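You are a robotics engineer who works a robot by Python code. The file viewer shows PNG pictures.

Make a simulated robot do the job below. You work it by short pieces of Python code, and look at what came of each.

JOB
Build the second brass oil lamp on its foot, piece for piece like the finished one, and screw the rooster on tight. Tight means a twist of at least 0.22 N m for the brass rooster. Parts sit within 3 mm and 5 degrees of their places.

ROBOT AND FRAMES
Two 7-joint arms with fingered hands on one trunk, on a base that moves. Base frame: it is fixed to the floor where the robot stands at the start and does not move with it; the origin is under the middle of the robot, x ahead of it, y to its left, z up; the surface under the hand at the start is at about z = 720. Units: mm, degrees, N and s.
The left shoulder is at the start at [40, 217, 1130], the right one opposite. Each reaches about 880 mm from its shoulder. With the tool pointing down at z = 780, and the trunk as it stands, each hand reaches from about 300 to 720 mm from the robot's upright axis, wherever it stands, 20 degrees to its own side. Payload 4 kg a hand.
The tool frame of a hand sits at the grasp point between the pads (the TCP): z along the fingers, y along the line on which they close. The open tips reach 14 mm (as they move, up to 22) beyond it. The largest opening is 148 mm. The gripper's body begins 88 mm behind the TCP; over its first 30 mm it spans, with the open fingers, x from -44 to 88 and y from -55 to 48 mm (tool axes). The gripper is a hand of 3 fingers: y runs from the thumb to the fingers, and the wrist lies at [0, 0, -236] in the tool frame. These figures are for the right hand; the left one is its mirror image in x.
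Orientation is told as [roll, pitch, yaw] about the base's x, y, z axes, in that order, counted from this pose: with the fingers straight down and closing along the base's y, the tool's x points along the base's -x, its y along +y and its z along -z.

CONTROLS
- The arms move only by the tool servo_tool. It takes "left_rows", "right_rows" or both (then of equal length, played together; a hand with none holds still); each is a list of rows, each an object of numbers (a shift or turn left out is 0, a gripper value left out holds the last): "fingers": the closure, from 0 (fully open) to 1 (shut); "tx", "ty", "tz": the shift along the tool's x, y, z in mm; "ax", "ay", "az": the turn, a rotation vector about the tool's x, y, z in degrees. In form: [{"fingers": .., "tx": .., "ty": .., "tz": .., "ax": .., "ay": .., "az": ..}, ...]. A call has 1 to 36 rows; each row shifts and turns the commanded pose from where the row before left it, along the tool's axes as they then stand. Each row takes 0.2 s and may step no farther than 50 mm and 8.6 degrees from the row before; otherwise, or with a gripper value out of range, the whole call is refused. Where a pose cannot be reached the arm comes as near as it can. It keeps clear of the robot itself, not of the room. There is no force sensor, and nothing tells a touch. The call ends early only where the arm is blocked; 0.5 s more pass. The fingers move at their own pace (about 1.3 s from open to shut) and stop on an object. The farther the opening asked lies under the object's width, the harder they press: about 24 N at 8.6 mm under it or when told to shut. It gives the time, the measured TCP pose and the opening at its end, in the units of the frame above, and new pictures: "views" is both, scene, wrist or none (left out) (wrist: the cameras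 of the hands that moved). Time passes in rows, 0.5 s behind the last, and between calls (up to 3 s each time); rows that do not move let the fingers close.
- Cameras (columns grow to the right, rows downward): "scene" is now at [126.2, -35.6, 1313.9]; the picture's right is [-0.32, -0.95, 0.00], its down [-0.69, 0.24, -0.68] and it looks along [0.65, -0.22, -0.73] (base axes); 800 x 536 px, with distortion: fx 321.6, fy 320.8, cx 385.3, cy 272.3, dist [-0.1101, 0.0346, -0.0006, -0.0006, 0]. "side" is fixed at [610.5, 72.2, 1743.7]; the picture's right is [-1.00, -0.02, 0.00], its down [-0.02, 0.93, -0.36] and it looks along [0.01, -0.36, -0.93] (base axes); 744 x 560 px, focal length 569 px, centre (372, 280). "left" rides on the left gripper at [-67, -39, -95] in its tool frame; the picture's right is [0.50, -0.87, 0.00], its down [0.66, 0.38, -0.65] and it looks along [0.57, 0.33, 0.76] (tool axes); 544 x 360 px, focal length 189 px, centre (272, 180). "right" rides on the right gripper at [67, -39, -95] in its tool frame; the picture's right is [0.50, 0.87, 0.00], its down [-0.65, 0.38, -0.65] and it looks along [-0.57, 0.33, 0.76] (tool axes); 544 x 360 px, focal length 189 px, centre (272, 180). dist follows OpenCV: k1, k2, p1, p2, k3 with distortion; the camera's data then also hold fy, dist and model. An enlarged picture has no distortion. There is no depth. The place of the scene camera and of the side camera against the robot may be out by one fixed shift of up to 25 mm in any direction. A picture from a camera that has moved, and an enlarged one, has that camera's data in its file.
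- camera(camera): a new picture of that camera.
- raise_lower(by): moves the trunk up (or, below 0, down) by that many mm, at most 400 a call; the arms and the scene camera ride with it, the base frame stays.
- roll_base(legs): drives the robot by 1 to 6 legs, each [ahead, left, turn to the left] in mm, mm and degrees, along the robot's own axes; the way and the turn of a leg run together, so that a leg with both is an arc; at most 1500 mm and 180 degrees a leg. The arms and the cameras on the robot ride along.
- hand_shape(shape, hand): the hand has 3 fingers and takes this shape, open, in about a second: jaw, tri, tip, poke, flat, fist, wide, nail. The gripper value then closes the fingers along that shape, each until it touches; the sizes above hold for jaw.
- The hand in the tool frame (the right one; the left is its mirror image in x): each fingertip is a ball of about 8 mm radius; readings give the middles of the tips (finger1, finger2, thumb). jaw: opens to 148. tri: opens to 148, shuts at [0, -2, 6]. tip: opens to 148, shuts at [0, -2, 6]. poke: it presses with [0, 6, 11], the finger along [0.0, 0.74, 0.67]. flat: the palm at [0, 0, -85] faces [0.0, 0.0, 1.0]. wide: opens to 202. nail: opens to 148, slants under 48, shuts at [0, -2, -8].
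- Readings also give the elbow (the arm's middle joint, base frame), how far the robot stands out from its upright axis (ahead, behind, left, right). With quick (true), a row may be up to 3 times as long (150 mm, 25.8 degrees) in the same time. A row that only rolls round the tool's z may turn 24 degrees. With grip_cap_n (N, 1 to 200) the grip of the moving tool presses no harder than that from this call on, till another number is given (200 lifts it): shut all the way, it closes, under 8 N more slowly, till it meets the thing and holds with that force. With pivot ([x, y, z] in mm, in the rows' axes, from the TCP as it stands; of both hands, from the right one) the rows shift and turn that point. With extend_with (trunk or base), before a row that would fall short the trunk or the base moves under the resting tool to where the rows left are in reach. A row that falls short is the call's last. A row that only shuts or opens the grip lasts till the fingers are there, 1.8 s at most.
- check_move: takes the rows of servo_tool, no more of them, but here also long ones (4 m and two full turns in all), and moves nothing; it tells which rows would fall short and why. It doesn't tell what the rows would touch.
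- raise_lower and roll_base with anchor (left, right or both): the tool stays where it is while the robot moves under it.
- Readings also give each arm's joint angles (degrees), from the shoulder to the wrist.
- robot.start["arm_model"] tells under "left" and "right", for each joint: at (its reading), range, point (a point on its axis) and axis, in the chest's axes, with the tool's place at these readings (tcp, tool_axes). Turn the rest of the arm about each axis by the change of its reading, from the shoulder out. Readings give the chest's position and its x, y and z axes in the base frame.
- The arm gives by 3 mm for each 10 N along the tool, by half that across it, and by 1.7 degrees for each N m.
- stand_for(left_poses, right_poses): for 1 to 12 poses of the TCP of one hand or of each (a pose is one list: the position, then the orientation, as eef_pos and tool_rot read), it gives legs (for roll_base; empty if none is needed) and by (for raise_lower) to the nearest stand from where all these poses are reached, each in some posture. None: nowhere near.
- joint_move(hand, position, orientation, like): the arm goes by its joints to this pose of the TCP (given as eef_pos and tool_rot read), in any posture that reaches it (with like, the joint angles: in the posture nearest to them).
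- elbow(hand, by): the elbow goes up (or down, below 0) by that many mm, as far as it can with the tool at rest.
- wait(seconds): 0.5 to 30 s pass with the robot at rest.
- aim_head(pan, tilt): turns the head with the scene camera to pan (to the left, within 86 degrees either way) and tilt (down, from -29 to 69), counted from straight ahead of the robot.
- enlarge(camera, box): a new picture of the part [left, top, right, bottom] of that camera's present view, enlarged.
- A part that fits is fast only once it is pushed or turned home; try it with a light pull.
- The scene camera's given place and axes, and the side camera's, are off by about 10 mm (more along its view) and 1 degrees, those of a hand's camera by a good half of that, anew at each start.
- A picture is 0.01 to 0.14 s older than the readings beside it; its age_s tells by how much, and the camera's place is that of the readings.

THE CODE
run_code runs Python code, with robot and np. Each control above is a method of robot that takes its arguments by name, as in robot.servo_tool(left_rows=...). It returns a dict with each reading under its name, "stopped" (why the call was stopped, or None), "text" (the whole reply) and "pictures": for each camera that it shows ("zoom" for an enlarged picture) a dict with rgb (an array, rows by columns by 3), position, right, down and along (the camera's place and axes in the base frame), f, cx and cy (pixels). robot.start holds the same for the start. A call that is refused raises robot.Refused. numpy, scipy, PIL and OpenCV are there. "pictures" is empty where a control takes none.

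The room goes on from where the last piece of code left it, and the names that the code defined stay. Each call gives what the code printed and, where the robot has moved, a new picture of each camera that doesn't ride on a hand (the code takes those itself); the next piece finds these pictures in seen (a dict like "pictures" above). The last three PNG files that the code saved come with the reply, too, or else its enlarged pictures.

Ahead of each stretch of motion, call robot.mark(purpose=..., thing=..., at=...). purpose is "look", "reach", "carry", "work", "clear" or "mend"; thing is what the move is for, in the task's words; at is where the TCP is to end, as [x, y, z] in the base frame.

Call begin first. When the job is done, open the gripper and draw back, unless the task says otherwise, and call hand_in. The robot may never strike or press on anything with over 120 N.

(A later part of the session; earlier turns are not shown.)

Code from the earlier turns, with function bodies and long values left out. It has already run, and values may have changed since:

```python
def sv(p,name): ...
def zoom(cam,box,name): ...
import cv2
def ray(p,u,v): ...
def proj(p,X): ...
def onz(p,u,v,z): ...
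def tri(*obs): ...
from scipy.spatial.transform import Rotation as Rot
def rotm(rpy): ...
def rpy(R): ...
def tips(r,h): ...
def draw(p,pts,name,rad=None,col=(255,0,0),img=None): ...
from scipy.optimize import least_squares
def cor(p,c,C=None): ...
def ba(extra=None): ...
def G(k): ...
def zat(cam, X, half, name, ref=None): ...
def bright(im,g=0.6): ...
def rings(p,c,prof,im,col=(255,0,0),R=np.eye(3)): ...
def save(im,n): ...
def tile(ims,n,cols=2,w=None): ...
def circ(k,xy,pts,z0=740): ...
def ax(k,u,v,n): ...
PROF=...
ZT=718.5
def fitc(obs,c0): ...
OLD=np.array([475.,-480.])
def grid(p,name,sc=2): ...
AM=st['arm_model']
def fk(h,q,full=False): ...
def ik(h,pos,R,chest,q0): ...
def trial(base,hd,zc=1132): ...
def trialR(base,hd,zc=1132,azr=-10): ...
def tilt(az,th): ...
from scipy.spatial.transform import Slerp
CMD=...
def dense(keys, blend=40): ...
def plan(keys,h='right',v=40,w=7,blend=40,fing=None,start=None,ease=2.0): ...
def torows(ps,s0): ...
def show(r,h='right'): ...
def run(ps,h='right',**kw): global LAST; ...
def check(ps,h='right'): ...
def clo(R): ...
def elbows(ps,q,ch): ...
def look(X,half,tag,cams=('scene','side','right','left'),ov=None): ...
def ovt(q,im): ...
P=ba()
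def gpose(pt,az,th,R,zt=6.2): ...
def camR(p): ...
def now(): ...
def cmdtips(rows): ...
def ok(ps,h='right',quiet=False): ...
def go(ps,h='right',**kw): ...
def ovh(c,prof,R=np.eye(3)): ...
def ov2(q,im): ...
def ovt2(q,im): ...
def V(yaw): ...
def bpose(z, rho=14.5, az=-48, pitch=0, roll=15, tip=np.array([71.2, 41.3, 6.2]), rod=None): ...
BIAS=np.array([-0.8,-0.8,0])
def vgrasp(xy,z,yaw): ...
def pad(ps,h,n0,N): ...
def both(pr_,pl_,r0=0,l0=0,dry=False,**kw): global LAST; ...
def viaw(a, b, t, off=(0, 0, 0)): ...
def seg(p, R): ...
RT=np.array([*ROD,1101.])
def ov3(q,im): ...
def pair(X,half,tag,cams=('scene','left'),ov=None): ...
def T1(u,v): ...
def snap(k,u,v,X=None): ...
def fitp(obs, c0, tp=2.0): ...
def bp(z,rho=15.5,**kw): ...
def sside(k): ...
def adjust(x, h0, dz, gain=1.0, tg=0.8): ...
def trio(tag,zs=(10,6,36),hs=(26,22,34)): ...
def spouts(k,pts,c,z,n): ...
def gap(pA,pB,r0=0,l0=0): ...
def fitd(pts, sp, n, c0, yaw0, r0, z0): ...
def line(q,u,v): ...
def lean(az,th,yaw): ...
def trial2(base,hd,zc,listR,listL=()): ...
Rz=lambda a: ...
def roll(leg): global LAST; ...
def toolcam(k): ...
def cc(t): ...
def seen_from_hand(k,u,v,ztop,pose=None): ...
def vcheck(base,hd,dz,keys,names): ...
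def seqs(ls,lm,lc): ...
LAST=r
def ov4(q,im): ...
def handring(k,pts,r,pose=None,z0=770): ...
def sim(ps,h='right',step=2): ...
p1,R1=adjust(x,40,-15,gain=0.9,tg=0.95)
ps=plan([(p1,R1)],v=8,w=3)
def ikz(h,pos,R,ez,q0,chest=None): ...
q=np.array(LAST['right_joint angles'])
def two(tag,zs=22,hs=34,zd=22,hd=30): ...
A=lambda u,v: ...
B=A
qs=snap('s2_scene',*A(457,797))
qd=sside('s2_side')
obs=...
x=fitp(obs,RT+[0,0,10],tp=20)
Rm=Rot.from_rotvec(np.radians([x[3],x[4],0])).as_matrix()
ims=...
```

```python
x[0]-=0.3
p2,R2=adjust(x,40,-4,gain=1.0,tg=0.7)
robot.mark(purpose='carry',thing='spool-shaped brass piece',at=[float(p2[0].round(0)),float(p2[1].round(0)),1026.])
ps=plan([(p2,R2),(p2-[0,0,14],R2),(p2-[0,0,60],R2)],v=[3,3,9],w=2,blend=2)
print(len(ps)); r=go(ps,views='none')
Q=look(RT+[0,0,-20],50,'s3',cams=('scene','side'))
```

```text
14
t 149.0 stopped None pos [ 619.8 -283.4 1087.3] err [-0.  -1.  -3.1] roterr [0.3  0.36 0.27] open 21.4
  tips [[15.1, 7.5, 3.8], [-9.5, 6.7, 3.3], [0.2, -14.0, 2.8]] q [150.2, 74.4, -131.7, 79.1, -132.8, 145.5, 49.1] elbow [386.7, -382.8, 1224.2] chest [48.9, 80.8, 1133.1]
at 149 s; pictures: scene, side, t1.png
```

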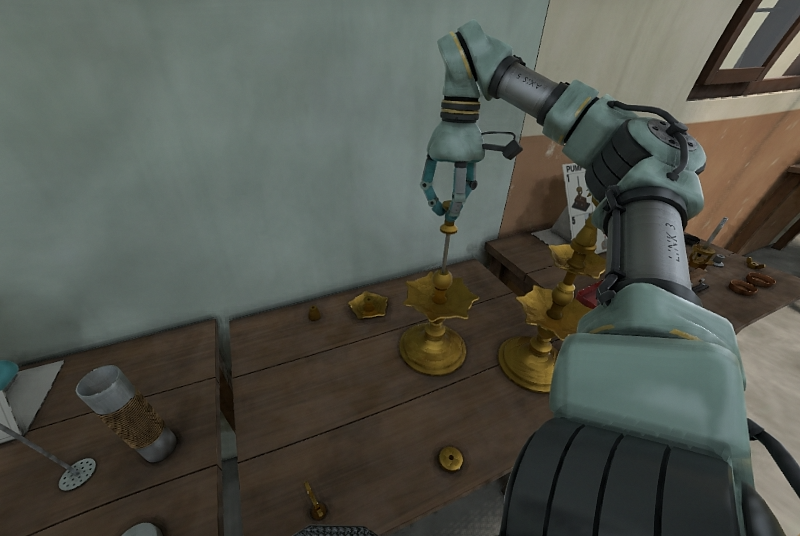

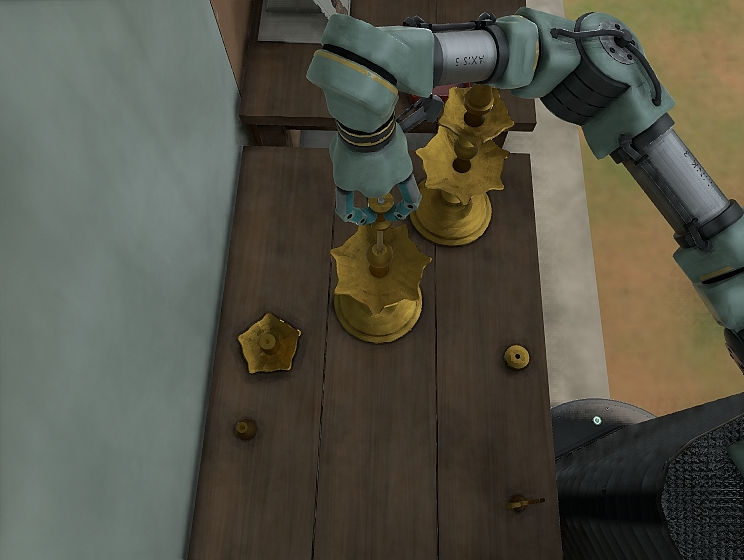

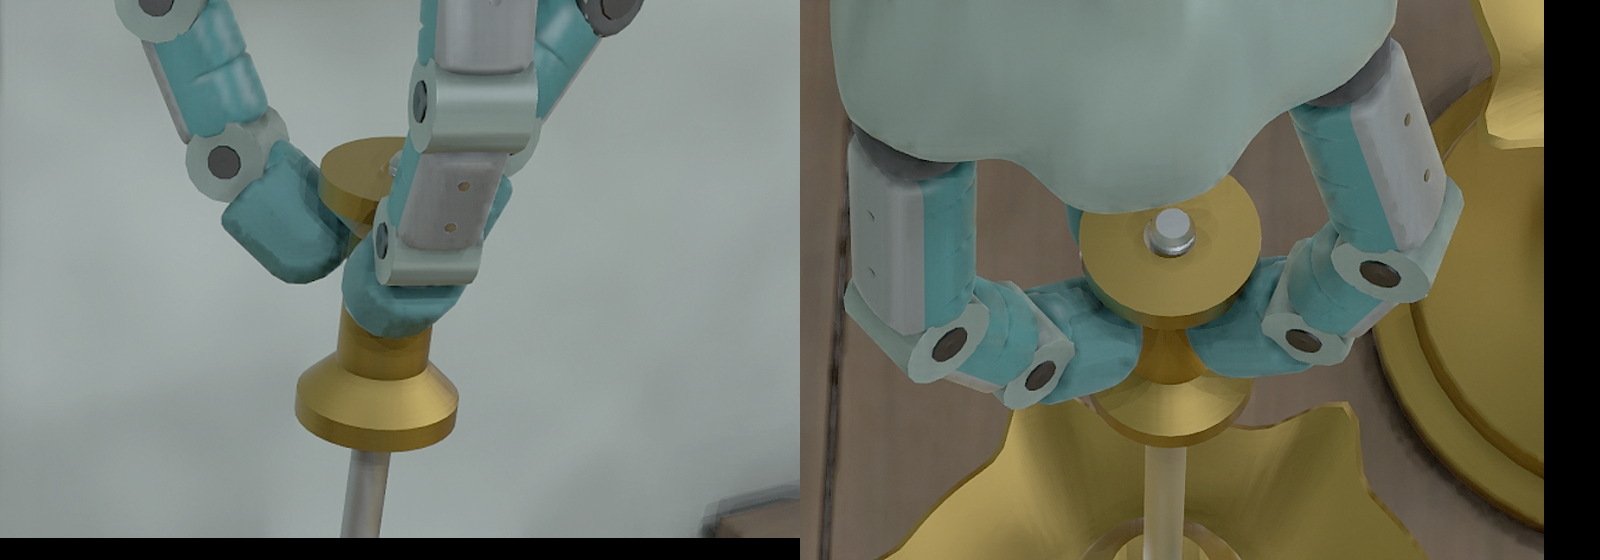

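```python
p,R=CMD['right']; pe=np.array([p[0],p[1],1026.5])
ps=plan([(pe,R)],v=11)
r=go(ps,views='none')
if r and not r['stopped']:
    robot.mark(purpose='clear',thing='spool-shaped brass piece',at=[float(v) for v in pe.round(0)])
    r=go([(pe,R,f) for f in (0.86,0.836,0.812,0.788,0.764,0.74,0.716)],views='none')
Q=look(np.array([*RT[:2],1020]),105,'s4',cams=('scene','side'),ov=lambda q,im:rings(q,[*RT[:2],950.5],PROF['spool'],im))
```

```text
t 151.0 stopped None pos [ 619.1 -284.  1024.1] err [-0.7 -1.6 -2.4] roterr [0.3  0.36 0.27] open 23.1
  tips [[14.3, 7.8, 3.0], [-8.9, 4.8, 3.3], [0.2, -14.0, 2.8]] q [141.1, 80.3, -126.8, 85.3, -129.3, 135.3, 58.5] elbow [378.7, -393.2, 1186.8] chest [48.9, 80.8, 1133.1]
t 153.2 stopped None pos [ 621.2 -282.7 1025.4] err [ 1.4 -0.3 -1.1] roterr [0.4  0.38 0.27] open 42.6
  tips [[26.6, 14.4, 6.0], [-25.7, 13.7, 6.0], [-1.2, -30.1, 6.3]] q [141.0, 80.2, -126.8, 85.1, -129.2, 135.2, 58.4] elbow [378.7, -393.2, 1186.8] chest [49.1, 81.3, 1133.1]
at 153 s; pictures: scene, side, t1.png
```

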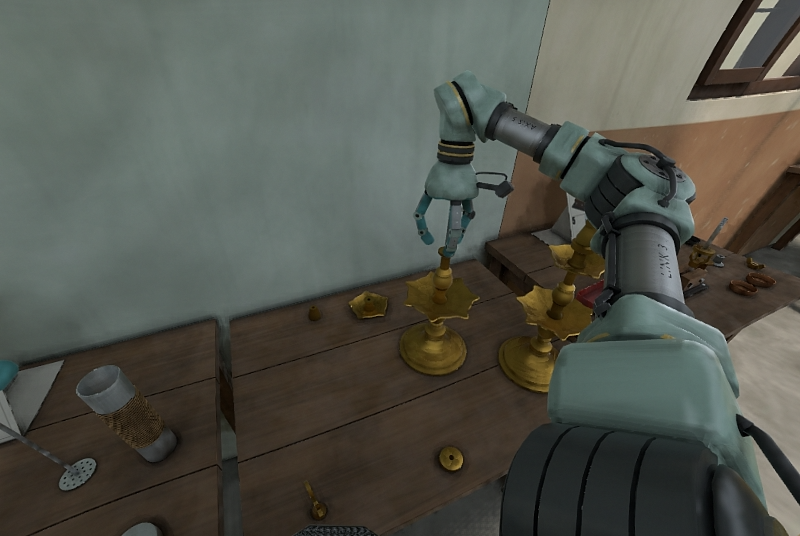

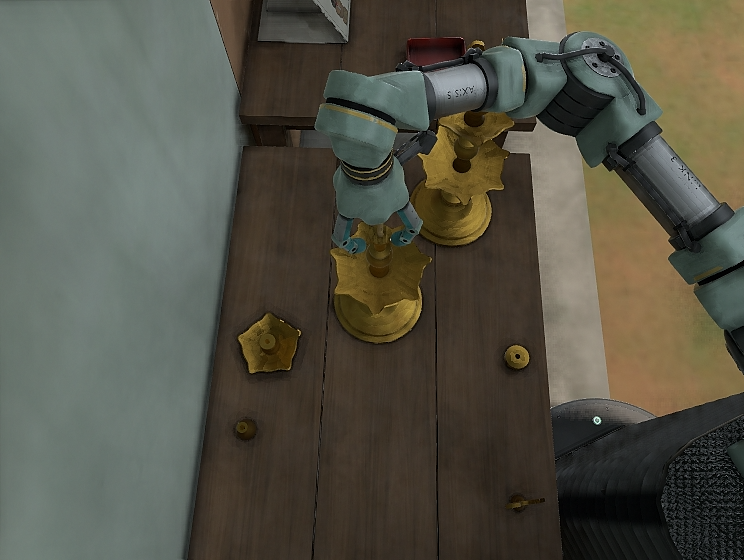

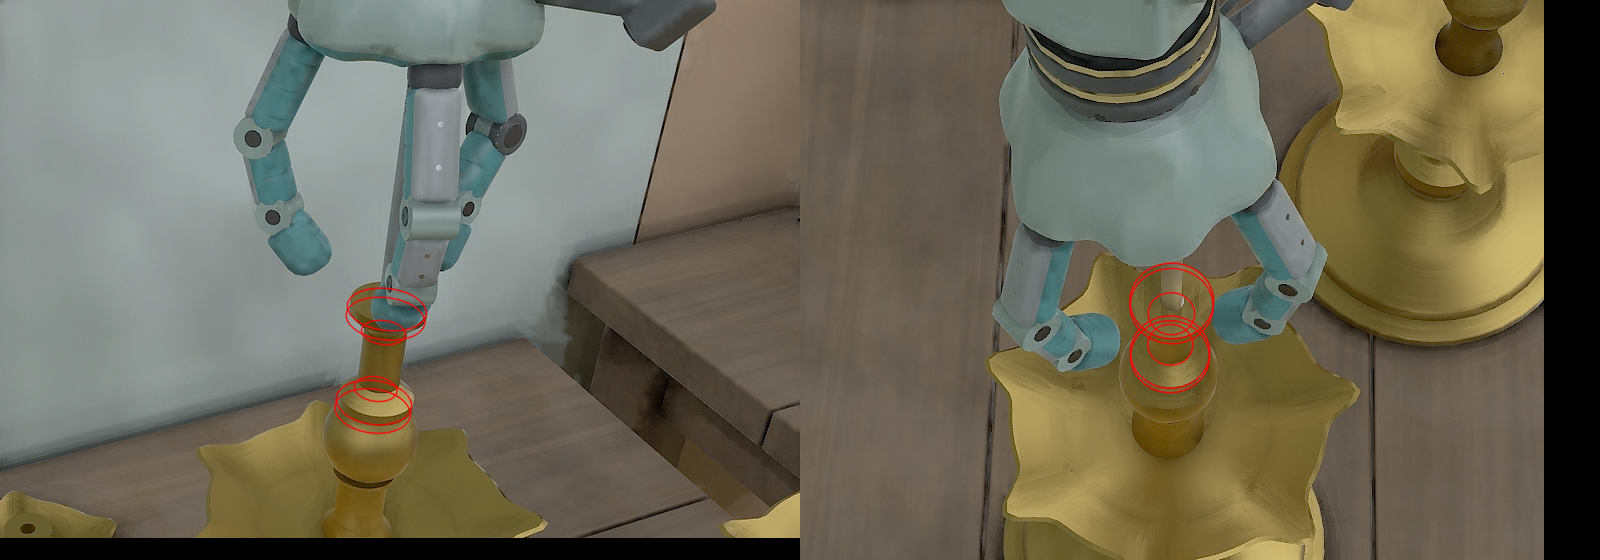

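```python
RL=lean(-8,9,-20)
def gpos(xy,ztips,R,bx=(7,0)):   # commanded TCP so that the middle of the tips lies on the piece's axis
    return np.array([xy[0]+bx[0],xy[1]+bx[1],ztips+3])-R@np.array([0,-1,6.1])
gp=gpos(P['small'],ZT+26,RL,(6,0)); print(gp,ZT,BIAS)
p,R=CMD['right']
keys=[(p+[0,0,125],R),(np.array([715,-225,1120.]),lean(-8,6,-5)),(gp+[-12,0,150],RL),(gp+[0,0,32],RL)]
ps=plan(keys,v=[26,34,40,22],blend=35)
print(len(ps),ok(ps+[(gp,RL,None)]))
def sim(ps,h='right',step=2,ch=None,q=None):
    q=np.array(LAST[h+'_joint angles']) if q is None else q; ch=(np.array(LAST['chest position']),LAST['robot x, y, heading'][2]) if ch is None else ch
    for p,R,f in ps[::step]+[ps[-1]]:
        q,e,pts=ik(h,p,R,ch,q)
        chain=np.vstack([pts[1],pts[3],pts[5],p-R[:,2]*88]); S=np.vstack([np.linspace(chain[i],chain[i+1],25) for i in range(3)])
        def d(xy,top): 
            dz=np.maximum(S[:,2]-top,0); return np.sqrt(((S[:,:2]-xy)**2).sum(1)+dz**2).min()
        print(p.round(0),'e',round(e,1),'q',q.round(0),'elb',pts[3].round(0),'wr',pts[5].round(0),'rod',round(d(RT[:2],1101)),'old',round(d(np.array(OLD[:2]),1180)))
    return q
sim(ps+[(gp,RL,None)])
```

```text
[ 812.18642421 -193.07501001  753.55742343] 718.5 [-0.8 -0.8  0. ]
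every row is in reach
21 True
[ 620. -282. 1033.] e 0.0 q [ 142.   79. -127.   84. -130.  136.   58.] elb [ 385. -392. 1192.] wr [ 635. -294. 1268.] rod 23 old 118
[ 620. -282. 1078.] e 0.0 q [ 148.   75. -131.   80. -132.  144.   51.] elb [ 387. -383. 1219.] wr [ 635. -294. 1313.] rod 66 old 132
[ 621. -282. 1129.] e 0.0 q [ 154.   69. -136.   73. -133.  149.   44.] elb [ 389. -367. 1258.] wr [ 636. -293. 1364.] rod 117 old 162
[ 667. -254. 1136.] e 0.0 q [ 143.   64. -126.   68. -129.  141.   57.] elb [ 416. -338. 1266.] wr [ 662. -260. 1372.] rod 136 old 176
[ 719. -224. 1105.] e 0.0 q [ 131.   61. -116.   66. -126.  128.   76.] elb [ 445. -313. 1251.] wr [ 694. -221. 1339.] rod 146 old 184
[ 749. -212. 1033.] e 0.0 q [ 118.   62. -110.   66. -122.  115.   89.] elb [ 463. -306. 1215.] wr [ 720. -208. 1267.] rod 143 old 178
[ 778. -201.  960.] e 0.0 q [ 106.   60. -106.   62. -119.  103.  100.] elb [ 481. -290. 1180.] wr [ 745. -197. 1193.] rod 93 old 190
[ 800. -194.  894.] e 0.0 q [  95.   57. -102.   56. -115.   93.  106.] elb [ 497. -269. 1146.] wr [ 763. -189. 1126.] rod 62 old 212
[ 806. -193.  851.] e 0.0 q [  89.   55. -101.   52. -113.   87.  107.] elb [ 502. -259. 1123.] wr [ 769. -188. 1083.] rod 54 old 222
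[ 810. -193.  807.] e 0.0 q [  83.   53.  -99.   47. -111.   82.  106.] elb [ 507. -246. 1099.] wr [ 773. -188. 1040.] rod 61 old 236
[ 812. -193.  786.] e 0.0 q [  80.   51.  -98.   44. -109.   79.  106.] elb [ 509. -237. 1086.] wr [ 776. -188. 1018.] rod 66 old 245
[ 812. -193.  754.] e 0.0 q [  76.   49.  -97.   39. -107.   76.  104.] elb [ 510. -225. 1066.] wr [ 776. -188.  986.] rod 74 old 258
at 153 s; pictures: scene, side
```

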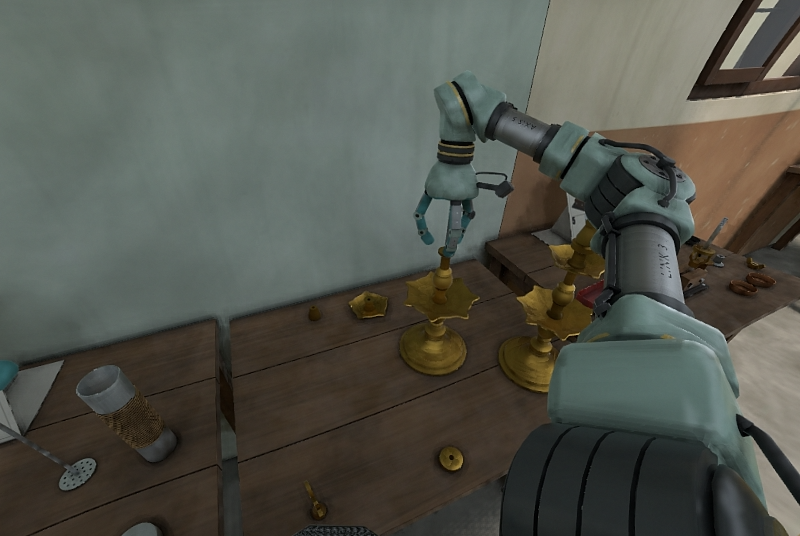

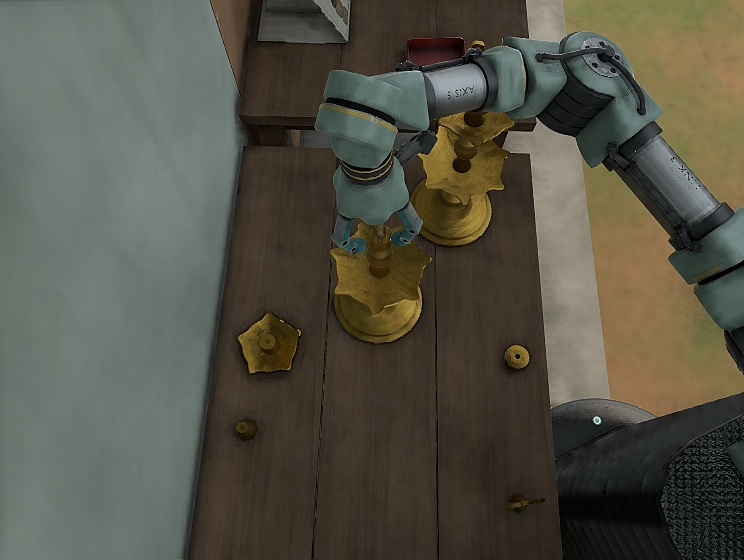

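```python
W=np.array([790,-135,850.])
keys=[(p+[0,0,125],R),(np.array([715,-185,1130.]),lean(-8,6,-5)),(W+[-15,0,120],RL),(W,RL)]
ps=plan(keys,v=[26,36,40,28],blend=40)
print(len(ps),ok(ps+[(gp+[0,0,32],RL,None),(gp,RL,None)]))
q=sim(ps)
print('no elbow change'); sim([(gp+[0,0,32],RL,None),(gp,RL,None)],step=1,q=q)
for up in (30,50,70):
    e0=ik('right',W,RL,(np.array(LAST['chest position']),24.7),q)[2][3]
    qq,e,pts=ikz('right',W,RL,e0[2]+up,q); print('up',up,qq.round(0),pts[3].round(0))
    sim([(gp+[0,0,32],RL,None),(gp,RL,None)],step=1,q=qq)
```

```text
every row is in reach
19 True
[ 620. -282. 1033.] e 0.0 q [ 142.   79. -127.   84. -130.  136.   58.] elb [ 385. -392. 1192.] wr [ 635. -294. 1268.] rod 23 old 118
[ 620. -282. 1077.] e 0.0 q [ 148.   75. -131.   80. -132.  143.   51.] elb [ 387. -383. 1219.] wr [ 635. -294. 1312.] rod 65 old 132
[ 621. -281. 1128.] e 0.0 q [ 154.   69. -135.   73. -132.  149.   44.] elb [ 389. -367. 1257.] wr [ 637. -292. 1363.] rod 116 old 161
[ 661. -240. 1142.] e 0.0 q [ 143.   63. -125.   69. -129.  142.   58.] elb [ 416. -335. 1270.] wr [ 659. -246. 1378.] rod 144 old 181
[ 709. -192. 1125.] e 0.0 q [ 132.   59. -115.   68. -127.  131.   77.] elb [ 448. -301. 1264.] wr [ 686. -189. 1360.] rod 170 old 199
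[ 741. -164. 1062.] e 0.0 q [ 119.   58. -108.   69. -124.  120.   94.] elb [ 471. -287. 1229.] wr [ 711. -160. 1295.] rod 168 old 199
[ 767. -142.  991.] e 0.0 q [ 107.   57. -103.   68. -123.  108.  108.] elb [ 489. -273. 1193.] wr [ 732. -137. 1224.] rod 125 old 208
[ 780. -135.  932.] e 0.0 q [  99.   56. -100.   66. -121.  100.  114.] elb [ 498. -264. 1163.] wr [ 743. -130. 1164.] rod 96 old 217
[ 787. -135.  877.] e 0.0 q [  92.   55.  -99.   64. -120.   93.  117.] elb [ 503. -258. 1135.] wr [ 750. -130. 1110.] rod 80 old 224
[ 790. -135.  850.] e 0.0 q [  88.   54.  -98.   62. -119.   89.  117.] elb [ 505. -252. 1121.] wr [ 753. -130. 1083.] rod 78 old 230
[ 790. -135.  850.] e 0.0 q [  88.   54.  -98.   62. -119.   89.  117.] elb [ 505. -252. 1121.] wr [ 753. -130. 1083.] rod 78 old 230
no elbow change
[ 812. -193.  786.] e 0.0 q [  79.   51.  -94.   44. -112.   81.  105.] elb [ 508. -238. 1082.] wr [ 776. -188. 1018.] rod 66 old 245
[ 812. -193.  754.] e 0.0 q [  75.   49.  -93.   39. -111.   77.  104.] elb [ 509. -226. 1063.] wr [ 776. -188.  986.] rod 73 old 257
[ 812. -193.  754.] e 0.0 q [  75.   49.  -93.   39. -111.   77.  104.] elb [ 509. -226. 1063.] wr [ 776. -188.  986.] rod 73 old 257
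up 30 [  98.   52. -117.   62. -104.   80.  121.] [ 508. -245. 1151.]
[ 812. -193.  786.] e 0.0 q [  86.   50. -113.   44.  -97.   74.  107.] elb [ 513. -232. 1102.] wr [ 776. -188. 1018.] rod 69 old 251
[ 812. -193.  754.] e 0.0 q [  81.   48. -111.   39.  -95.   71.  105.] elb [ 514. -220. 1080.] wr [ 776. -188.  986.] rod 76 old 263
[ 812. -193.  754.] e 0.0 q [  81.   48. -111.   39.  -95.   71.  105.] elb [ 514. -220. 1080.] wr [ 776. -188.  986.] rod 76 old 263
up 50 [ 103.   50. -130.   62.  -94.   73.  122.] [ 510. -235. 1171.]
[ 812. -193.  786.] e 0.0 q [  90.   49. -125.   44.  -86.   69.  107.] elb [ 516. -225. 1115.] wr [ 776. -188. 1018.] rod 73 old 258
[ 812. -193.  754.] e 0.0 q [  85.   47. -123.   39.  -84.   66.  105.] elb [ 518. -215. 1091.] wr [ 776. -188.  986.] rod 80 old 269
[ 812. -193.  754.] e 0.0 q [  85.   47. -123.   39.  -84.   66.  105.] elb [ 518. -215. 1091.] wr [ 776. -188.  986.] rod 80 old 269
up 70 [ 108.   47. -142.   62.  -82.   66.  121.] [ 513. -221. 1191.]
[ 812. -193.  786.] e 0.0 q [  93.   47. -137.   44.  -75.   65.  106.] elb [ 520. -216. 1126.] wr [ 776. -188. 1018.] rod 78 old 267
[ 812. -193.  754.] e 0.0 q [  88.   45. -134.   39.  -72.   63.  104.] elb [ 521. -207. 1101.] wr [ 776. -188.  986.] rod 85 old 277
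[ 812. -193.  754.] e 0.0 q [  88.   45. -134.   39.  -72.   63.  104.] elb [ 521. -207. 1101.] wr [ 776. -188.  986.] rod 85 old 277
at 153 s; pictures: scene, side
```

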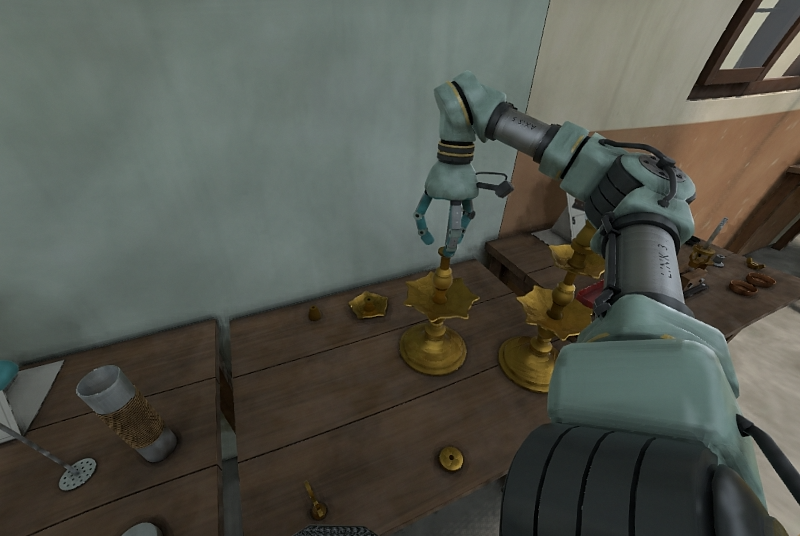

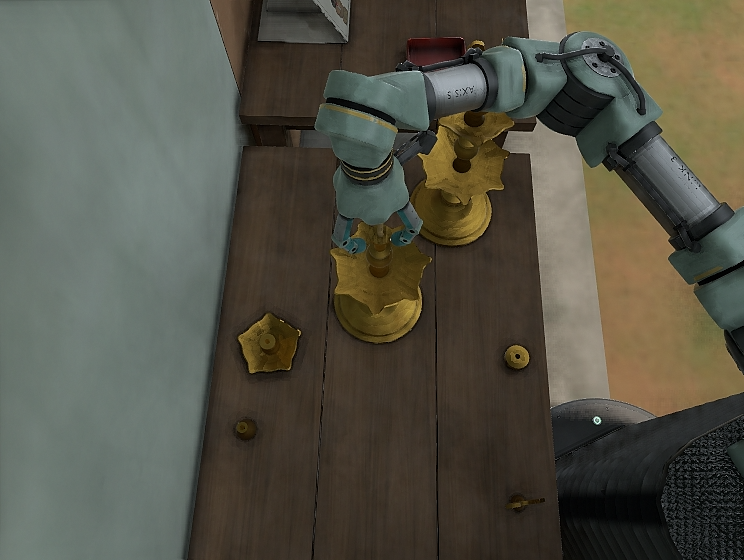

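```python
def chainpts(h='right'):
    q=np.array(LAST[h+'_joint angles']); t,Rt,pts=fk(h,q,True); C=np.array(LAST['chest axes']).T
    return pts@C.T+np.array(LAST['chest position'])
pts=chainpts(); print(pts.round(0)); print(np.array(AM['right']['point']).round(0),np.array(AM['right']['axis']).round(2))
qz=zat('side',(pts[3]+pts[5])/2,170,'arm'); im=bright(qz['rgb'])
L=np.linspace(pts[3],pts[5],8)
for rad,col in ((40,(255,0,0)),(60,(0,0,255))): im=draw(qz,L,None,rad=rad,col=col,img=im)
im=draw(qz,pts[2:],None,img=im,col=(255,255,0))
qs=zat('scene',(pts[3]+pts[5])/2,170,'arm2'); im2=bright(qs['rgb'])
for rad,col in ((40,(255,0,0)),(60,(0,0,255))): im2=draw(qs,L,None,rad=rad,col=col,img=im2)
tile([im,im2],'t1.png')
```

```text
[[ 143.  -36. 1131.]
 [ 172. -100. 1131.]
 [ 228. -193. 1145.]
 [ 382. -395. 1186.]
 [ 472. -382. 1211.]
 [ 634. -296. 1258.]
 [ 630. -293. 1203.]]
[[  36. -146.   -2.]
 [  36. -216.   -2.]
 [ 101. -304.    7.]
 [ 273. -492.   42.]
 [ 322. -421.   80.]
 [ 369. -248.  140.]
 [ 369. -248.   84.]] [[ 0.   -1.    0.  ]
 [ 0.14 -0.   -0.99]
 [ 0.59 -0.8   0.08]
 [-0.4  -0.2   0.89]
 [ 0.25  0.92  0.32]
 [-0.31  0.81 -0.5 ]
 [ 0.01 -0.   -1.  ]]
at 153 s; pictures: t1.png
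```

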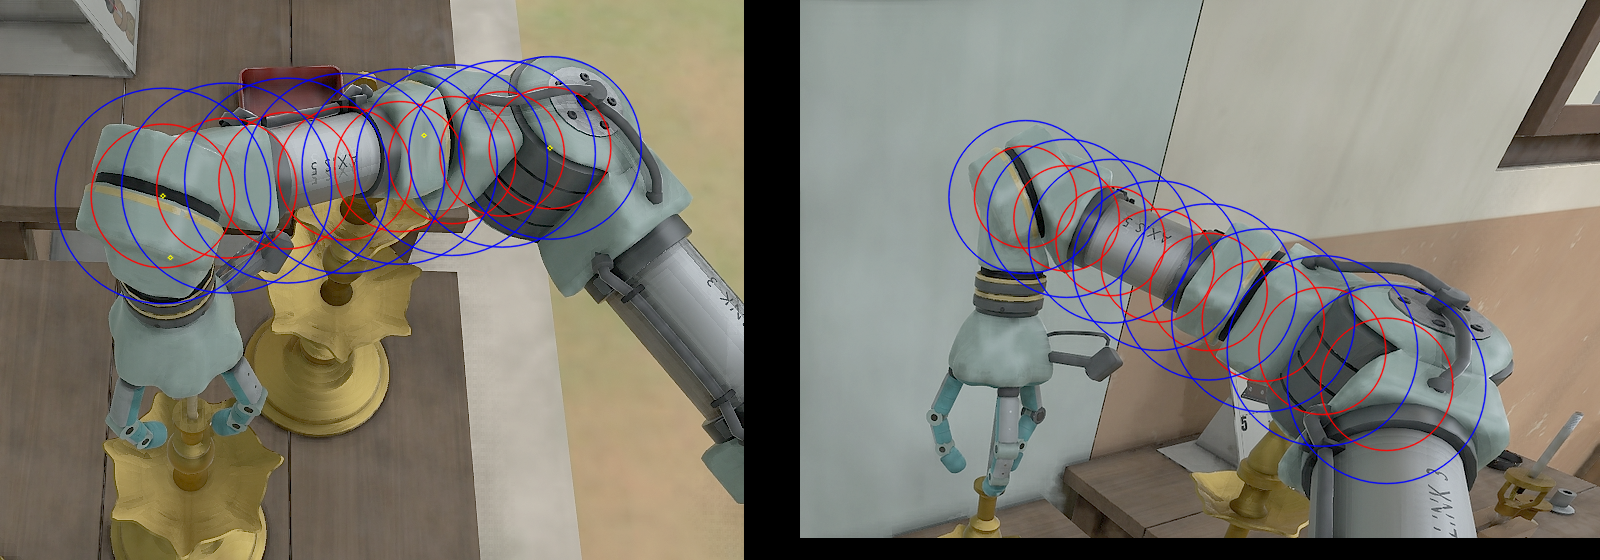

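```python
def clear(pts,p,R,top=1101):
    segs=[(pts[1],pts[2],65),(pts[2],pts[3],58),(pts[3],pts[3],72),(pts[4],pts[5],48),(pts[3],pts[4],55),(pts[5],pts[5],60)]
    out=[]
    for obst in ([(RT[:2],top,4),(RT[:2],1003,16),(RT[:2],905,82)],[(np.array(OLD[:2]),1180,40),(np.array(OLD[:2]),1035,60)]):
        m=1e9
        for a,b,r in segs:
            S=np.linspace(a,b,15)
            for xy,zt,ro in obst:
                dh=np.maximum(np.linalg.norm(S[:,:2]-xy,axis=1)-ro,0); dz=np.maximum(S[:,2]-zt,0); m=min(m,np.hypot(dh,dz).min()-r)
        out.append(round(m))
    return out
def track(q,ch,a,b,n=5):
    sl=Slerp([0,1],Rot.from_matrix([a[1],b[1]])); cm=[999,999]; em=0
    for u in np.linspace(0,1,n+1)[1:]:
        p_=a[0]*(1-u)+b[0]*u; R_=sl(u).as_matrix(); q,e,pts=ik('right',p_,R_,ch,q); cm=np.minimum(cm,clear(pts,p_,R_)); em=max(em,e)
    return q,cm,em,pts
from scipy.spatial.transform import Slerp
b0=np.array(LAST['robot x, y, heading']); p,R=CMD['right']; ch0=(np.array(LAST['chest position']),24.7)
qtop,_,_,_=track(np.array(LAST['right_joint angles']),ch0,(p,R),(p+[0,0,125],R))
for hd,bx,by in [(45,47,80),(55,47,80),(55,20,80),(60,20,80),(65,10,80),(70,-10,87),(80,-10,60)]:
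    D=Rz(hd-24.7); ch=(np.array([bx+1,by+2,1132.]),hd); s=(D@(p+[0,0,125]-[*b0[:2],0])+[bx,by,0],D@R)
    Rg=lean(-15,3,hd-45); g=gpos(P['small'],ZT+26,Rg,(6,0))
    w=(g+[-10,40,110],Rg)
    q,c1,e1,pts=track(qtop,ch,s,w); q2,c2,e2,pts2=track(q,ch,w,(g+[0,0,30],Rg),3); q3,c3,e3,pts3=track(q2,ch,(g+[0,0,30],Rg),(g,Rg),1)
    qu,e,ptu=ikz('right',w[0],w[1],pts[3,2]+90,q,ch); q4,c4,e4,pts4=track(qu,ch,w,(g,Rg),4)
    print(hd,bx,by,'sh',pts[1].round(0),'nat',c1,c2,c3,round(max(e1,e2,e3),1),q3.round(0),'| up',c4,round(e4,1),q4.round(0))
```

```text
45 47 80 sh [ 226.  -45. 1130.] nat [  3 119] [ -7 133] [  5 157] 0.0 [  90.   76. -130.   50.  -83.   68.   84.] | up [  1 137] 0.0 [  95.   75. -139.   50.  -77.   66.   83.]
55 47 80 sh [ 246.  -12. 1130.] nat [  6 126] [-11 127] [ -8 140] 2.2 [ 167.  115. -144.   56. -159.  110.   54.] | up [ -8 133] 0.0 [  80.   92. -117.   55.  -87.   68.   74.]
55 20 80 sh [ 219.  -12. 1130.] nat [ 12 141] [  6 144] [ 38 198] 0.0 [  93.   83. -143.   41.  -67.   67.   62.] | up [ 15 167] 0.0 [  12.   83.  -35.   41. -101.   80.   64.]
60 20 80 sh [ 226.    5. 1130.] nat [ 23 151] [ 10 153] [ 17 177] 7.3 [ 165.  112. -141.   42. -154.  104.   45.] | up [ 19 167] 0.0 [  66.   91. -115.   42.  -69.   67.   57.]
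65 10 80 sh [ 222.   24. 1130.] nat [ 35 169] [ 26 171] [ 34 202] 28.5 [ 156.  112. -130.   35. -153.  101.   36.] | up [ 32 186] 0.0 [  81.   92. -144.   35.  -50.   67.   42.]
70 -10 87 sh [ 206.   49. 1130.] nat [ 64 202] [ 64 218] [ 74 259] 65.5 [ 160.  106. -122.   11. -157.   93.   20.] | up [ 67 234] 7.8 [ 153.  105. -144.   11. -127.   89.   23.]
80 -10 60 sh [ 210.   60. 1130.] nat [123 301] [ 87 260] [ 76 260] 96.7 [ 130.  112. -106.   11. -141.   91.   11.] | up [ 75 264] 15.3 [ 134.  113.  -91.   11. -161.   93.    9.]
at 153 s; pictures: none, as the robot has not moved
```

```python
pl=cor(robot.camera(camera='left')['pictures']['left'],'left'); save(cv2.resize(bright(pl['rgb']),None,fx=2,fy=2,interpolation=cv2.INTER_CUBIC),'a.png'); print(pl['position'].round(0),pl['along'].round(2),pl['right'].round(2))
for hd,bx,by,th in [(24.7,47,80,9),(24.7,47,180,13),(35,47,160,9),(40,47,190,8),(40,47,220,10),(45,47,200,7),(45,47,230,9),(50,47,200,6)]:
    D=Rz(hd-24.7); ch=(np.array([bx+1,by+2,1132.]),hd); s=(D@(p+[0,0,125]-[*b0[:2],0])+[bx,by,0],D@R)
    Rg=lean(-25,th,hd-45); g=gpos(P['small'],ZT+26,Rg,(6,0))
    w=(g+[-10,40,110],Rg)
    q,c1,e1,pts=track(qtop,ch,s,w); q2,c2,e2,pts2=track(q,ch,w,(g+[0,0,30],Rg),3); q3,c3,e3,pts3=track(q2,ch,(g+[0,0,30],Rg),(g,Rg),1)
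    print(hd,bx,by,'sh',pts[1].round(0),'start',s[0].round(0),'nat',c1,c2,c3,round(max(e1,e2,e3),1),q.round(0),q3.round(0),pts3[3].round(0))
```

```text
[ 405.  457. 1121.] [ 0.59 -0.8   0.03] [-0.31 -0.19  0.93]
24.7 47 80 sh [ 171.  -99. 1130.] start [ 619. -282. 1152.] nat [10 41] [ -2 132] [  6 141] 0.0 [  94.   51. -106.   55. -114.   89.  113.] [  78.   47. -101.   37. -106.   76.  105.] [ 514. -212. 1069.]
24.7 47 180 sh [1.71e+02 1.00e+00 1.13e+03] start [ 619. -182. 1152.] nat [ 47 122] [ 41 180] [ 49 199] 0.0 [  95.   60. -110.   55. -112.   83.  107.] [  77.   53. -103.   33. -100.   69.   96.] [ 498. -152. 1068.]
35 47 160 sh [ 201.    6. 1130.] start [ 675.  -94. 1152.] nat [ 35 139] [ 25 171] [ 34 186] 0.0 [ 105.   74. -121.   61. -109.   85.   97.] [  81.   68. -116.   42.  -89.   67.   89.] [ 520. -171. 1092.]
40 47 190 sh [ 215.   50. 1130.] start [ 695.   -8. 1152.] nat [ 48 178] [ 44 197] [ 60 224] 0.0 [ 118.   82. -133.   59. -109.   86.   86.] [  83.   74. -128.   38.  -74.   65.   74.] [ 529. -135. 1097.]
40 47 220 sh [ 215.   80. 1130.] start [ 695.   22. 1152.] nat [ 61 197] [ 60 215] [ 79 246] 0.0 [ 124.   85. -138.   59. -111.   85.   84.] [  82.   74. -131.   35.  -68.   62.   70.] [ 526. -110. 1094.]
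45 47 200 sh [ 226.   75. 1130.] start [ 709.   59. 1152.] nat [ 48 190] [ 47 201] [ 76 247] 0.0 [ 141.   93. -144.   59. -124.   97.   73.] [  85.   79. -139.   35.  -62.   64.   63.] [ 539. -113. 1100.]
45 47 230 sh [ 226.  105. 1130.] start [ 709.   89. 1152.] nat [ 65 207] [ 63 216] [ 81 266] 0.0 [ 149.   97. -144.   57. -134.  101.   67.] [  80.   79. -138.   31.  -55.   63.   57.] [ 536.  -87. 1092.]
50 47 200 sh [ 237.   91. 1130.] start [ 719.  117. 1152.] nat [ 63 203] [ 49 208] [ 41 216] 12.5 [ 157.  106. -133.   58. -159.  120.   50.] [ 167.  112. -144.   44. -153.   99.   50.] [ 500. -133. 1009.]
at 153 s; pictures: a.png
```

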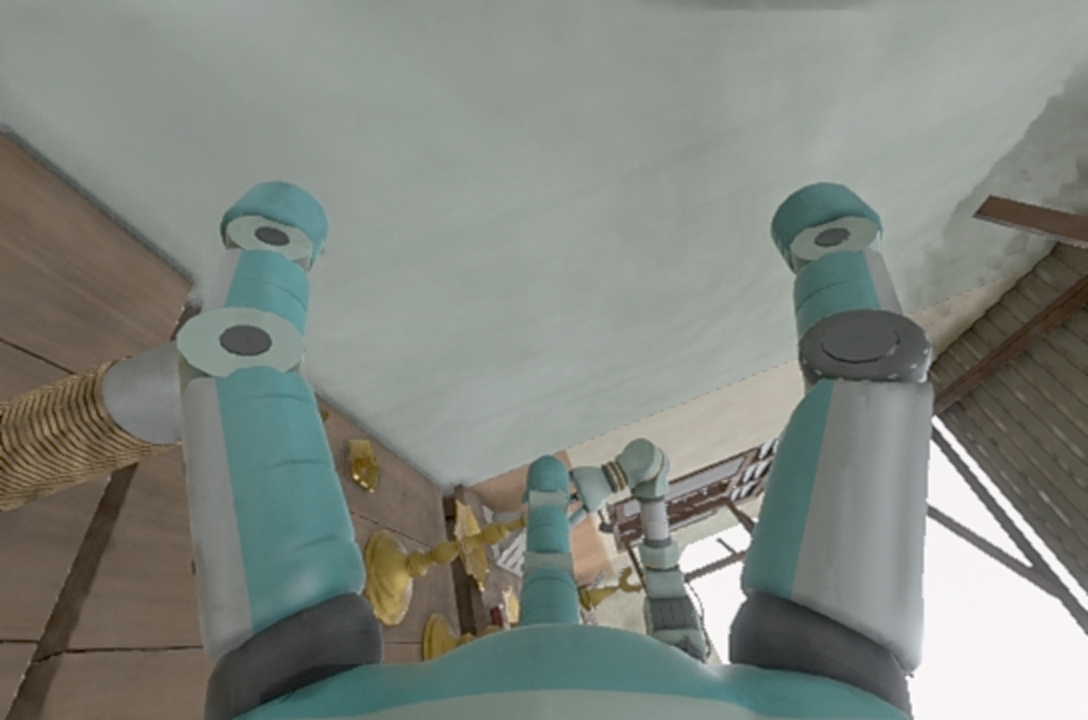

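```python
def seq(hd,bx,by,dz=0,verbose=True):
    D=Rz(hd-24.7); ch=(np.array([bx+1,by+2,1132.+dz]),hd); s=(D@(p+[0,0,125]-[*b0[:2],0])+[bx,by,dz],D@R)
    sh=np.array([bx,by,0])+Rz(hd)@[36,-216,0]
    def need(xy,zt,yaw):
        az=np.degrees(np.arctan2(xy[1]-sh[1],xy[0]-sh[0]))
        for th in range(0,25):
            Rg=lean(az,th,yaw); g=gpos(xy,zt,Rg,(5,0)); wr=g-Rg[:,2]*236
            if np.linalg.norm(wr-[sh[0],sh[1],1130+dz])<632: return g,Rg,th
    g,Rg,t1=need(P['small'],ZT+26,hd-50); gc,Rc,t2=need(P['cone'],ZT+6,hd-30)
    gd=gpos(P['disc'],ZT+9,V(hd-50),(0,0)); rt=lambda z:np.array([619,-283,z])
    K=[('w',(g+[-10,40,110],Rg)),('dish',(g,Rg)),('w',(g+[-10,40,110],Rg)),('w2',(np.array([720,-160,1120.]),V(hd-30))),('top',(rt(1155),V(hd-20))),('seat',(rt(1037),V(hd-20))),('top',(rt(1140),V(hd-20))),
       ('w',(np.array([480,-150,1080.]),V(hd-35))),('disc',(gd,V(hd-50))),('w',(np.array([480,-150,1080.]),V(hd-35))),('top',(rt(1135),V(hd-20))),('seat',(rt(1056),V(hd-20))),('top',(rt(1135),V(hd-20))),('w2',(np.array([720,-100,1100.]),V(hd-30))),('cone',(gc,Rc))]
    q=qtop; a=s; print('==',hd,bx,by,dz,'lean dish',t1,'cone',t2)
    for n,b in K:
        q,c,e,pts=track(q,ch,a,b,5); a=b
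        if n not in('w','w2') or e>1 or c[0]<40: print('  ',n,c,round(e,1),q.round(0),pts[3].round(0))
for a in [(24.7,47,190),(30,50,190),(35,47,190)]: seq(*a)
```

```text
== 24.7 47 190 0 lean dish 15 cone 16
   dish [ 41 175] 0.0 [  77.   57. -105.   38.  -98.   65.  105.] [ 489. -162. 1073.]
   top [185 142] 0.0 [ 163.   69. -144.   57. -150.  157.   21.] [ 370. -265. 1265.]
   seat [108  74] 0.0 [ 158.   85. -137.   73. -149.  145.   38.] [ 359. -301. 1172.]
   top [126  81] 0.0 [ 164.   71. -144.   60. -149.  155.   24.] [ 368. -272. 1253.]
   w [171 102] 46.7 [ 167.   86. -135.  116. -141.  161.   87.] [ 351. -305. 1173.]
   disc [139 119] 0.0 [ 128.  136. -138.  135. -161.  118.  109.] [ 120. -310.  961.]
   top [198 118] 0.0 [  -8.  114.   16.   60. -123.  137.   37.] [ 355. -268. 1280.]
   seat [131  91] 0.0 [  -3.  103.   15.   71. -129.  132.   46.] [ 350. -297. 1217.]
   top [147 101] 0.0 [  -8.  114.   16.   60. -124.  137.   37.] [ 355. -268. 1280.]
   cone [117 202] 99.5 [-63. 141.  -0.  79. -50.  19. 119.] [ 509.  -85. 1234.]
== 30 50 190 0 lean dish 11 cone 11
   dish [ 38 182] 0.0 [  78.   63. -110.   37.  -91.   67.   95.] [ 507. -154. 1080.]
   w [ 38 179] 0.0 [ 100.   70. -115.   59. -109.   83.  105.] [ 488. -190. 1144.]
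   top [171 143] 36.0 [ 166.   71. -144.   48. -161.  161.    5.] [ 408. -243. 1257.]
   seat [90 89] 34.5 [ 167.   86. -144.   64. -161.  154.   19.] [ 401. -274. 1168.]
   top [108  95] 34.9 [ 166.   73. -144.   50. -161.  161.    6.] [ 408. -248. 1247.]
   w [137 106] 101.2 [ 167.   86. -135.  119. -141.  161.   89.] [ 398. -276. 1169.]
   disc [139 125] 0.0 [ 122.  144. -131.  135. -161.  117.  100.] [ 111. -293.  963.]
   top [196 122] 0.0 [  13.  112.   -1.   64. -132.  143.   28.] [ 360. -271. 1267.]
   seat [131  87] 0.0 [  35.  103.  -20.   74. -137.  138.   37.] [ 354. -296. 1203.]
   top [145  95] 0.0 [  13.  112.   -2.   64. -130.  141.   29.] [ 359. -271. 1270.]
   cone [110 194] 84.9 [-63. 134.  -0.  76. -48.  26. 105.] [ 529.  -84. 1219.]
== 35 47 190 0 lean dish 9 cone 9
   dish [ 42 190] 0.0 [  79.   68. -116.   36.  -83.   68.   86.] [ 518. -143. 1086.]
   top [151 160] 52.7 [ 149.   61. -144.    5. -161.  161.  -30.] [ 476. -152. 1283.]
   seat [105 165] 80.7 [ 134.   69. -144.    5. -136.  147.  -19.] [ 494. -168. 1215.]
   top [121 171] 76.4 [ 148.   62. -144.    5. -160.  161.  -31.] [ 478. -155. 1276.]
   w [119 127] 206.6 [ 167.   87. -135.  124. -138.  161.   95.] [ 435. -245. 1166.]
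   disc [139 135] 0.0 [ 108.  144. -128.  135. -150.  100.  107.] [ 122. -305. 1022.]
   top [198 144] 0.0 [  26.  117.  -22.   64. -120.  135.   26.] [ 354. -259. 1284.]
   seat [131 103] 0.0 [  45.  112.  -39.   75. -122.  127.   37.] [ 347. -286. 1229.]
   top [147 111] 0.0 [  25.  118.  -22.   64. -119.  134.   26.] [ 354. -259. 1286.]
   cone [106 197] 71.0 [-63. 127.  -0.  72. -49.  31.  96.] [ 541.  -81. 1205.]
at 153 s; pictures: none, as the robot has not moved
```

```python
qd0=np.array([78.,47,-101,37,-106,76,105])
for az,th in [(-8,9),(-8,7),(-8,6),(-40,8),(-40,10),(-55,10),(-55,12),(-70,12),(-70,15)]:
    Rg=lean(az,th,-20); g=gpos(P['small'],ZT+26,Rg,(6,0)); out=[]
    q,e,pts=ik('right',g,Rg,ch0,qd0); s=f'{az} {th} nat {clear(pts,g,Rg)[0]} j4 {q[3]:.0f} e {e:.1f}'
    for d in (-70,-45,35):
        qq,e,pt=ikz('right',g,Rg,pts[3,2]+d,q,ch0); s+=f' | {d}: {clear(pt,g,Rg)[0]} j3 {qq[2]:.0f} j5 {qq[4]:.0f} j7 {qq[6]:.0f}'
    print(s)
```

```text
-8 9 nat -5 j4 39 e 0.0 | -70: -1 j3 -35 j5 -161 j7 90 | -45: -12 j3 -56 j5 -142 j7 96 | 35: 13 j3 -139 j5 -68 j7 104
-8 7 nat 5 j4 32 e 0.0 | -70: 6 j3 -36 j5 -161 j7 87 | -45: 1 j3 -44 j5 -153 j7 89 | 35: 26 j3 -144 j5 -59 j7 97
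-8 6 nat 12 j4 28 e 0.0 | -70: 10 j3 -37 j5 -161 j7 85 | -45: 11 j3 -37 j5 -161 j7 85 | 35: 31 j3 -144 j5 -58 j7 94
-40 8 nat 20 j4 31 e 0.0 | -70: 16 j3 -42 j5 -161 j7 89 | -45: 15 j3 -45 j5 -159 j7 90 | 35: 40 j3 -144 j5 -65 j7 100
-40 10 nat 14 j4 37 e 0.0 | -70: 11 j3 -44 j5 -161 j7 93 | -45: 4 j3 -57 j5 -149 j7 97 | 35: 36 j3 -144 j5 -68 j7 106
-55 10 nat 30 j4 31 e 0.0 | -70: 23 j3 -47 j5 -161 j7 91 | -45: 24 j3 -47 j5 -161 j7 91 | 35: 50 j3 -144 j5 -68 j7 102
-55 12 nat 28 j4 35 e 0.0 | -70: 20 j3 -49 j5 -161 j7 94 | -45: 17 j3 -56 j5 -154 j7 97 | 35: 49 j3 -144 j5 -72 j7 107
-70 12 nat 49 j4 23 e 0.0 | -70: 41 j3 -51 j5 -161 j7 90 | -45: 43 j3 -51 j5 -161 j7 90 | 35: 68 j3 -144 j5 -70 j7 99
-70 15 nat 49 j4 28 e 0.0 | -70: 40 j3 -55 j5 -161 j7 94 | -45: 41 j3 -55 j5 -161 j7 94 | 35: 70 j3 -144 j5 -75 j7 105
at 153 s; pictures: none, as the robot has not moved
```

```python
RL=lean(-50,9.5,-20); gp=gpos(P['small'],ZT+24.5,RL,(6,0)); print(gp)
W=np.array([797,-125,845.])
keys=[(p+[0,0,125],R),(np.array([712,-175,1135.]),lean(-40,6,-5)),(W+[-15,10,130],RL),(W,RL)]
ps=plan(keys,v=[26,36,40,28],blend=40)
def simc(ps,q=None,step=1,ch=None):
    q=np.array(LAST['right_joint angles']) if q is None else q; ch=(np.array(LAST['chest position']),LAST['robot x, y, heading'][2]) if ch is None else ch; o=[]
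    for p_,R_,f in ps[::step]+[ps[-1]]:
        q,e,pts=ik('right',p_,R_,ch,q); o.append(clear(pts,p_,R_)+[round(e)])
    o=np.array(o); print('rod',o[:,0],'\nold',o[:,1].min(),'err',o[:,2].max(),'q',q.round(0),'elb',pts[3].round(0)); return q,pts
print(len(ps),ok(ps+[(gp+[0,0,30],RL,None),(gp,RL,None)]))
q,pts=simc(ps)
ps2=plan([(gp+[0,14,40],RL),(gp+[0,0,26],RL)],start=(W,RL),v=20)+[(gp,RL,None)]
simc(ps2,q)
for up in (40,55):
    qq,e,pt=ikz('right',W,RL,pts[3,2]+up,q); print('up',up,qq.round(0)); simc(ps2,qq)
```

```text
[ 812.49117791 -192.44217895  751.93381837]
every row is in reach
20 True
rod [108 125 146 167 188 198 187 176 163 144 123 104  86  71  59  47  38  33
  32  32  32] 
old 14 err 0 q [  87.   47.  -96.   54. -126.   97.  113.] elb [ 521. -212. 1114.]
rod [31 28 24 21 18 16 15 19 19] 
old 149 err 0 q [  75.   43.  -91.   32. -119.   84.  101.] elb [ 519. -192. 1056.]
up 40 [  98.   44. -123.   54. -102.   83.  118.]
rod [47 41 35 30 27 24 23 31 31] 
old 164 err 0 q [  82.   42. -118.   32.  -94.   75.  103.] elb [ 524. -184. 1076.]
up 55 [ 102.   42. -134.   54.  -92.   78.  119.]
rod [60 52 44 37 33 30 29 36 36] 
old 173 err 0 q [  84.   41. -128.   32.  -84.   72.  103.] elb [ 527. -179. 1083.]
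at 153 s; pictures: scene, side
```

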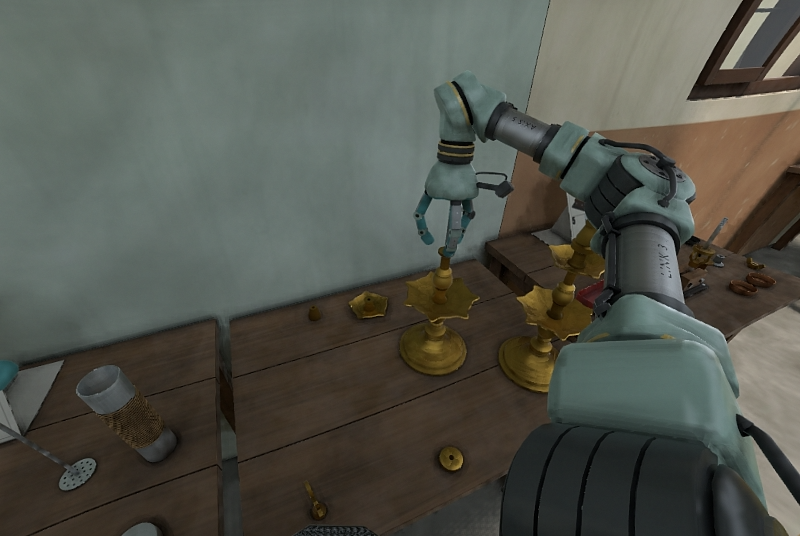

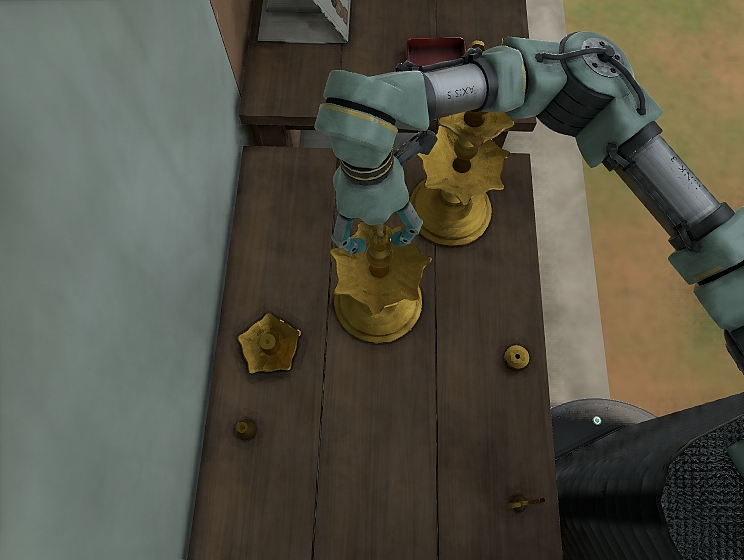

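```python
W=np.array([800,-108,840.])
keys=[(p+[0,0,125],R),(np.array([712,-170,1135.]),lean(-40,6,-5)),(W+[-15,5,135],RL),(W,RL)]
ps=plan(keys,v=[26,36,40,28],blend=40); simc(ps)
robot.mark(purpose='clear',thing='spool-shaped brass piece',at=[620,-282,1151])
r=go(ps[:6],views='none') if False else None
robot.mark(purpose='reach',thing='small brass dish',at=[float(v) for v in gp.round(0)])
r=go(ps,views='none')
if r and not r['stopped']:
    r=robot.elbow(hand='right',by=62); LAST=r; show(r); print(r['text'].split('\n')[0])
    print(clear(chainpts(),*CMD['right']))
    ps2=plan([(gp+[0,14,40],RL),(gp+[0,0,26],RL)],v=20); simc(ps2+[(gp,RL,None)]); print(ok(ps2+[(gp,RL,None)]))
```

```text
rod [108 126 147 169 189 197 185 175 161 142 121 102  86  73  64  55  48  44
  45  46  46] 
old 14 err 0 q [  86.   45.  -95.   52. -126.   97.  114.] elb [ 525. -197. 1110.]
t 157.7 stopped None pos [ 797.8 -104.6  837.9] err [-2.2  3.4 -2.1] roterr [0.18 0.27 0.37] open 42.2
  tips [[26.6, 14.4, 6.0], [-25.7, 13.7, 6.0], [-0.1, -29.5, 6.4]] q [84.5, 45.5, -91.5, 53.5, -129.3, 98.7, 113.3] elbow [524.8, -201.5, 1102.5] chest [48.1, 81.8, 1133.6]
t 159.3 stopped None pos [ 798.1 -104.4  838.1] err [-1.9  3.6 -1.9] roterr [0.44 0.4  0.5 ] open 42.2
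  tips [[26.6, 14.4, 6.0], [-25.7, 13.7, 6.0], [-0.1, -29.5, 6.4]] q [100.6, 41.0, -132.1, 53.7, -92.9, 78.2, 120.0] elbow [527.7, -181.4, 1162.7] chest [49.8, 81.7, 1131.0]
time: 159.3
[69, 192]
rod [69 62 52 44 37 32 28 27 34 34] 
old 170 err 0 q [  84.   41. -127.   33.  -85.   72.  104.] elb [ 527. -182. 1083.]
every row is in reach
True
at 159 s; pictures: scene, side
```

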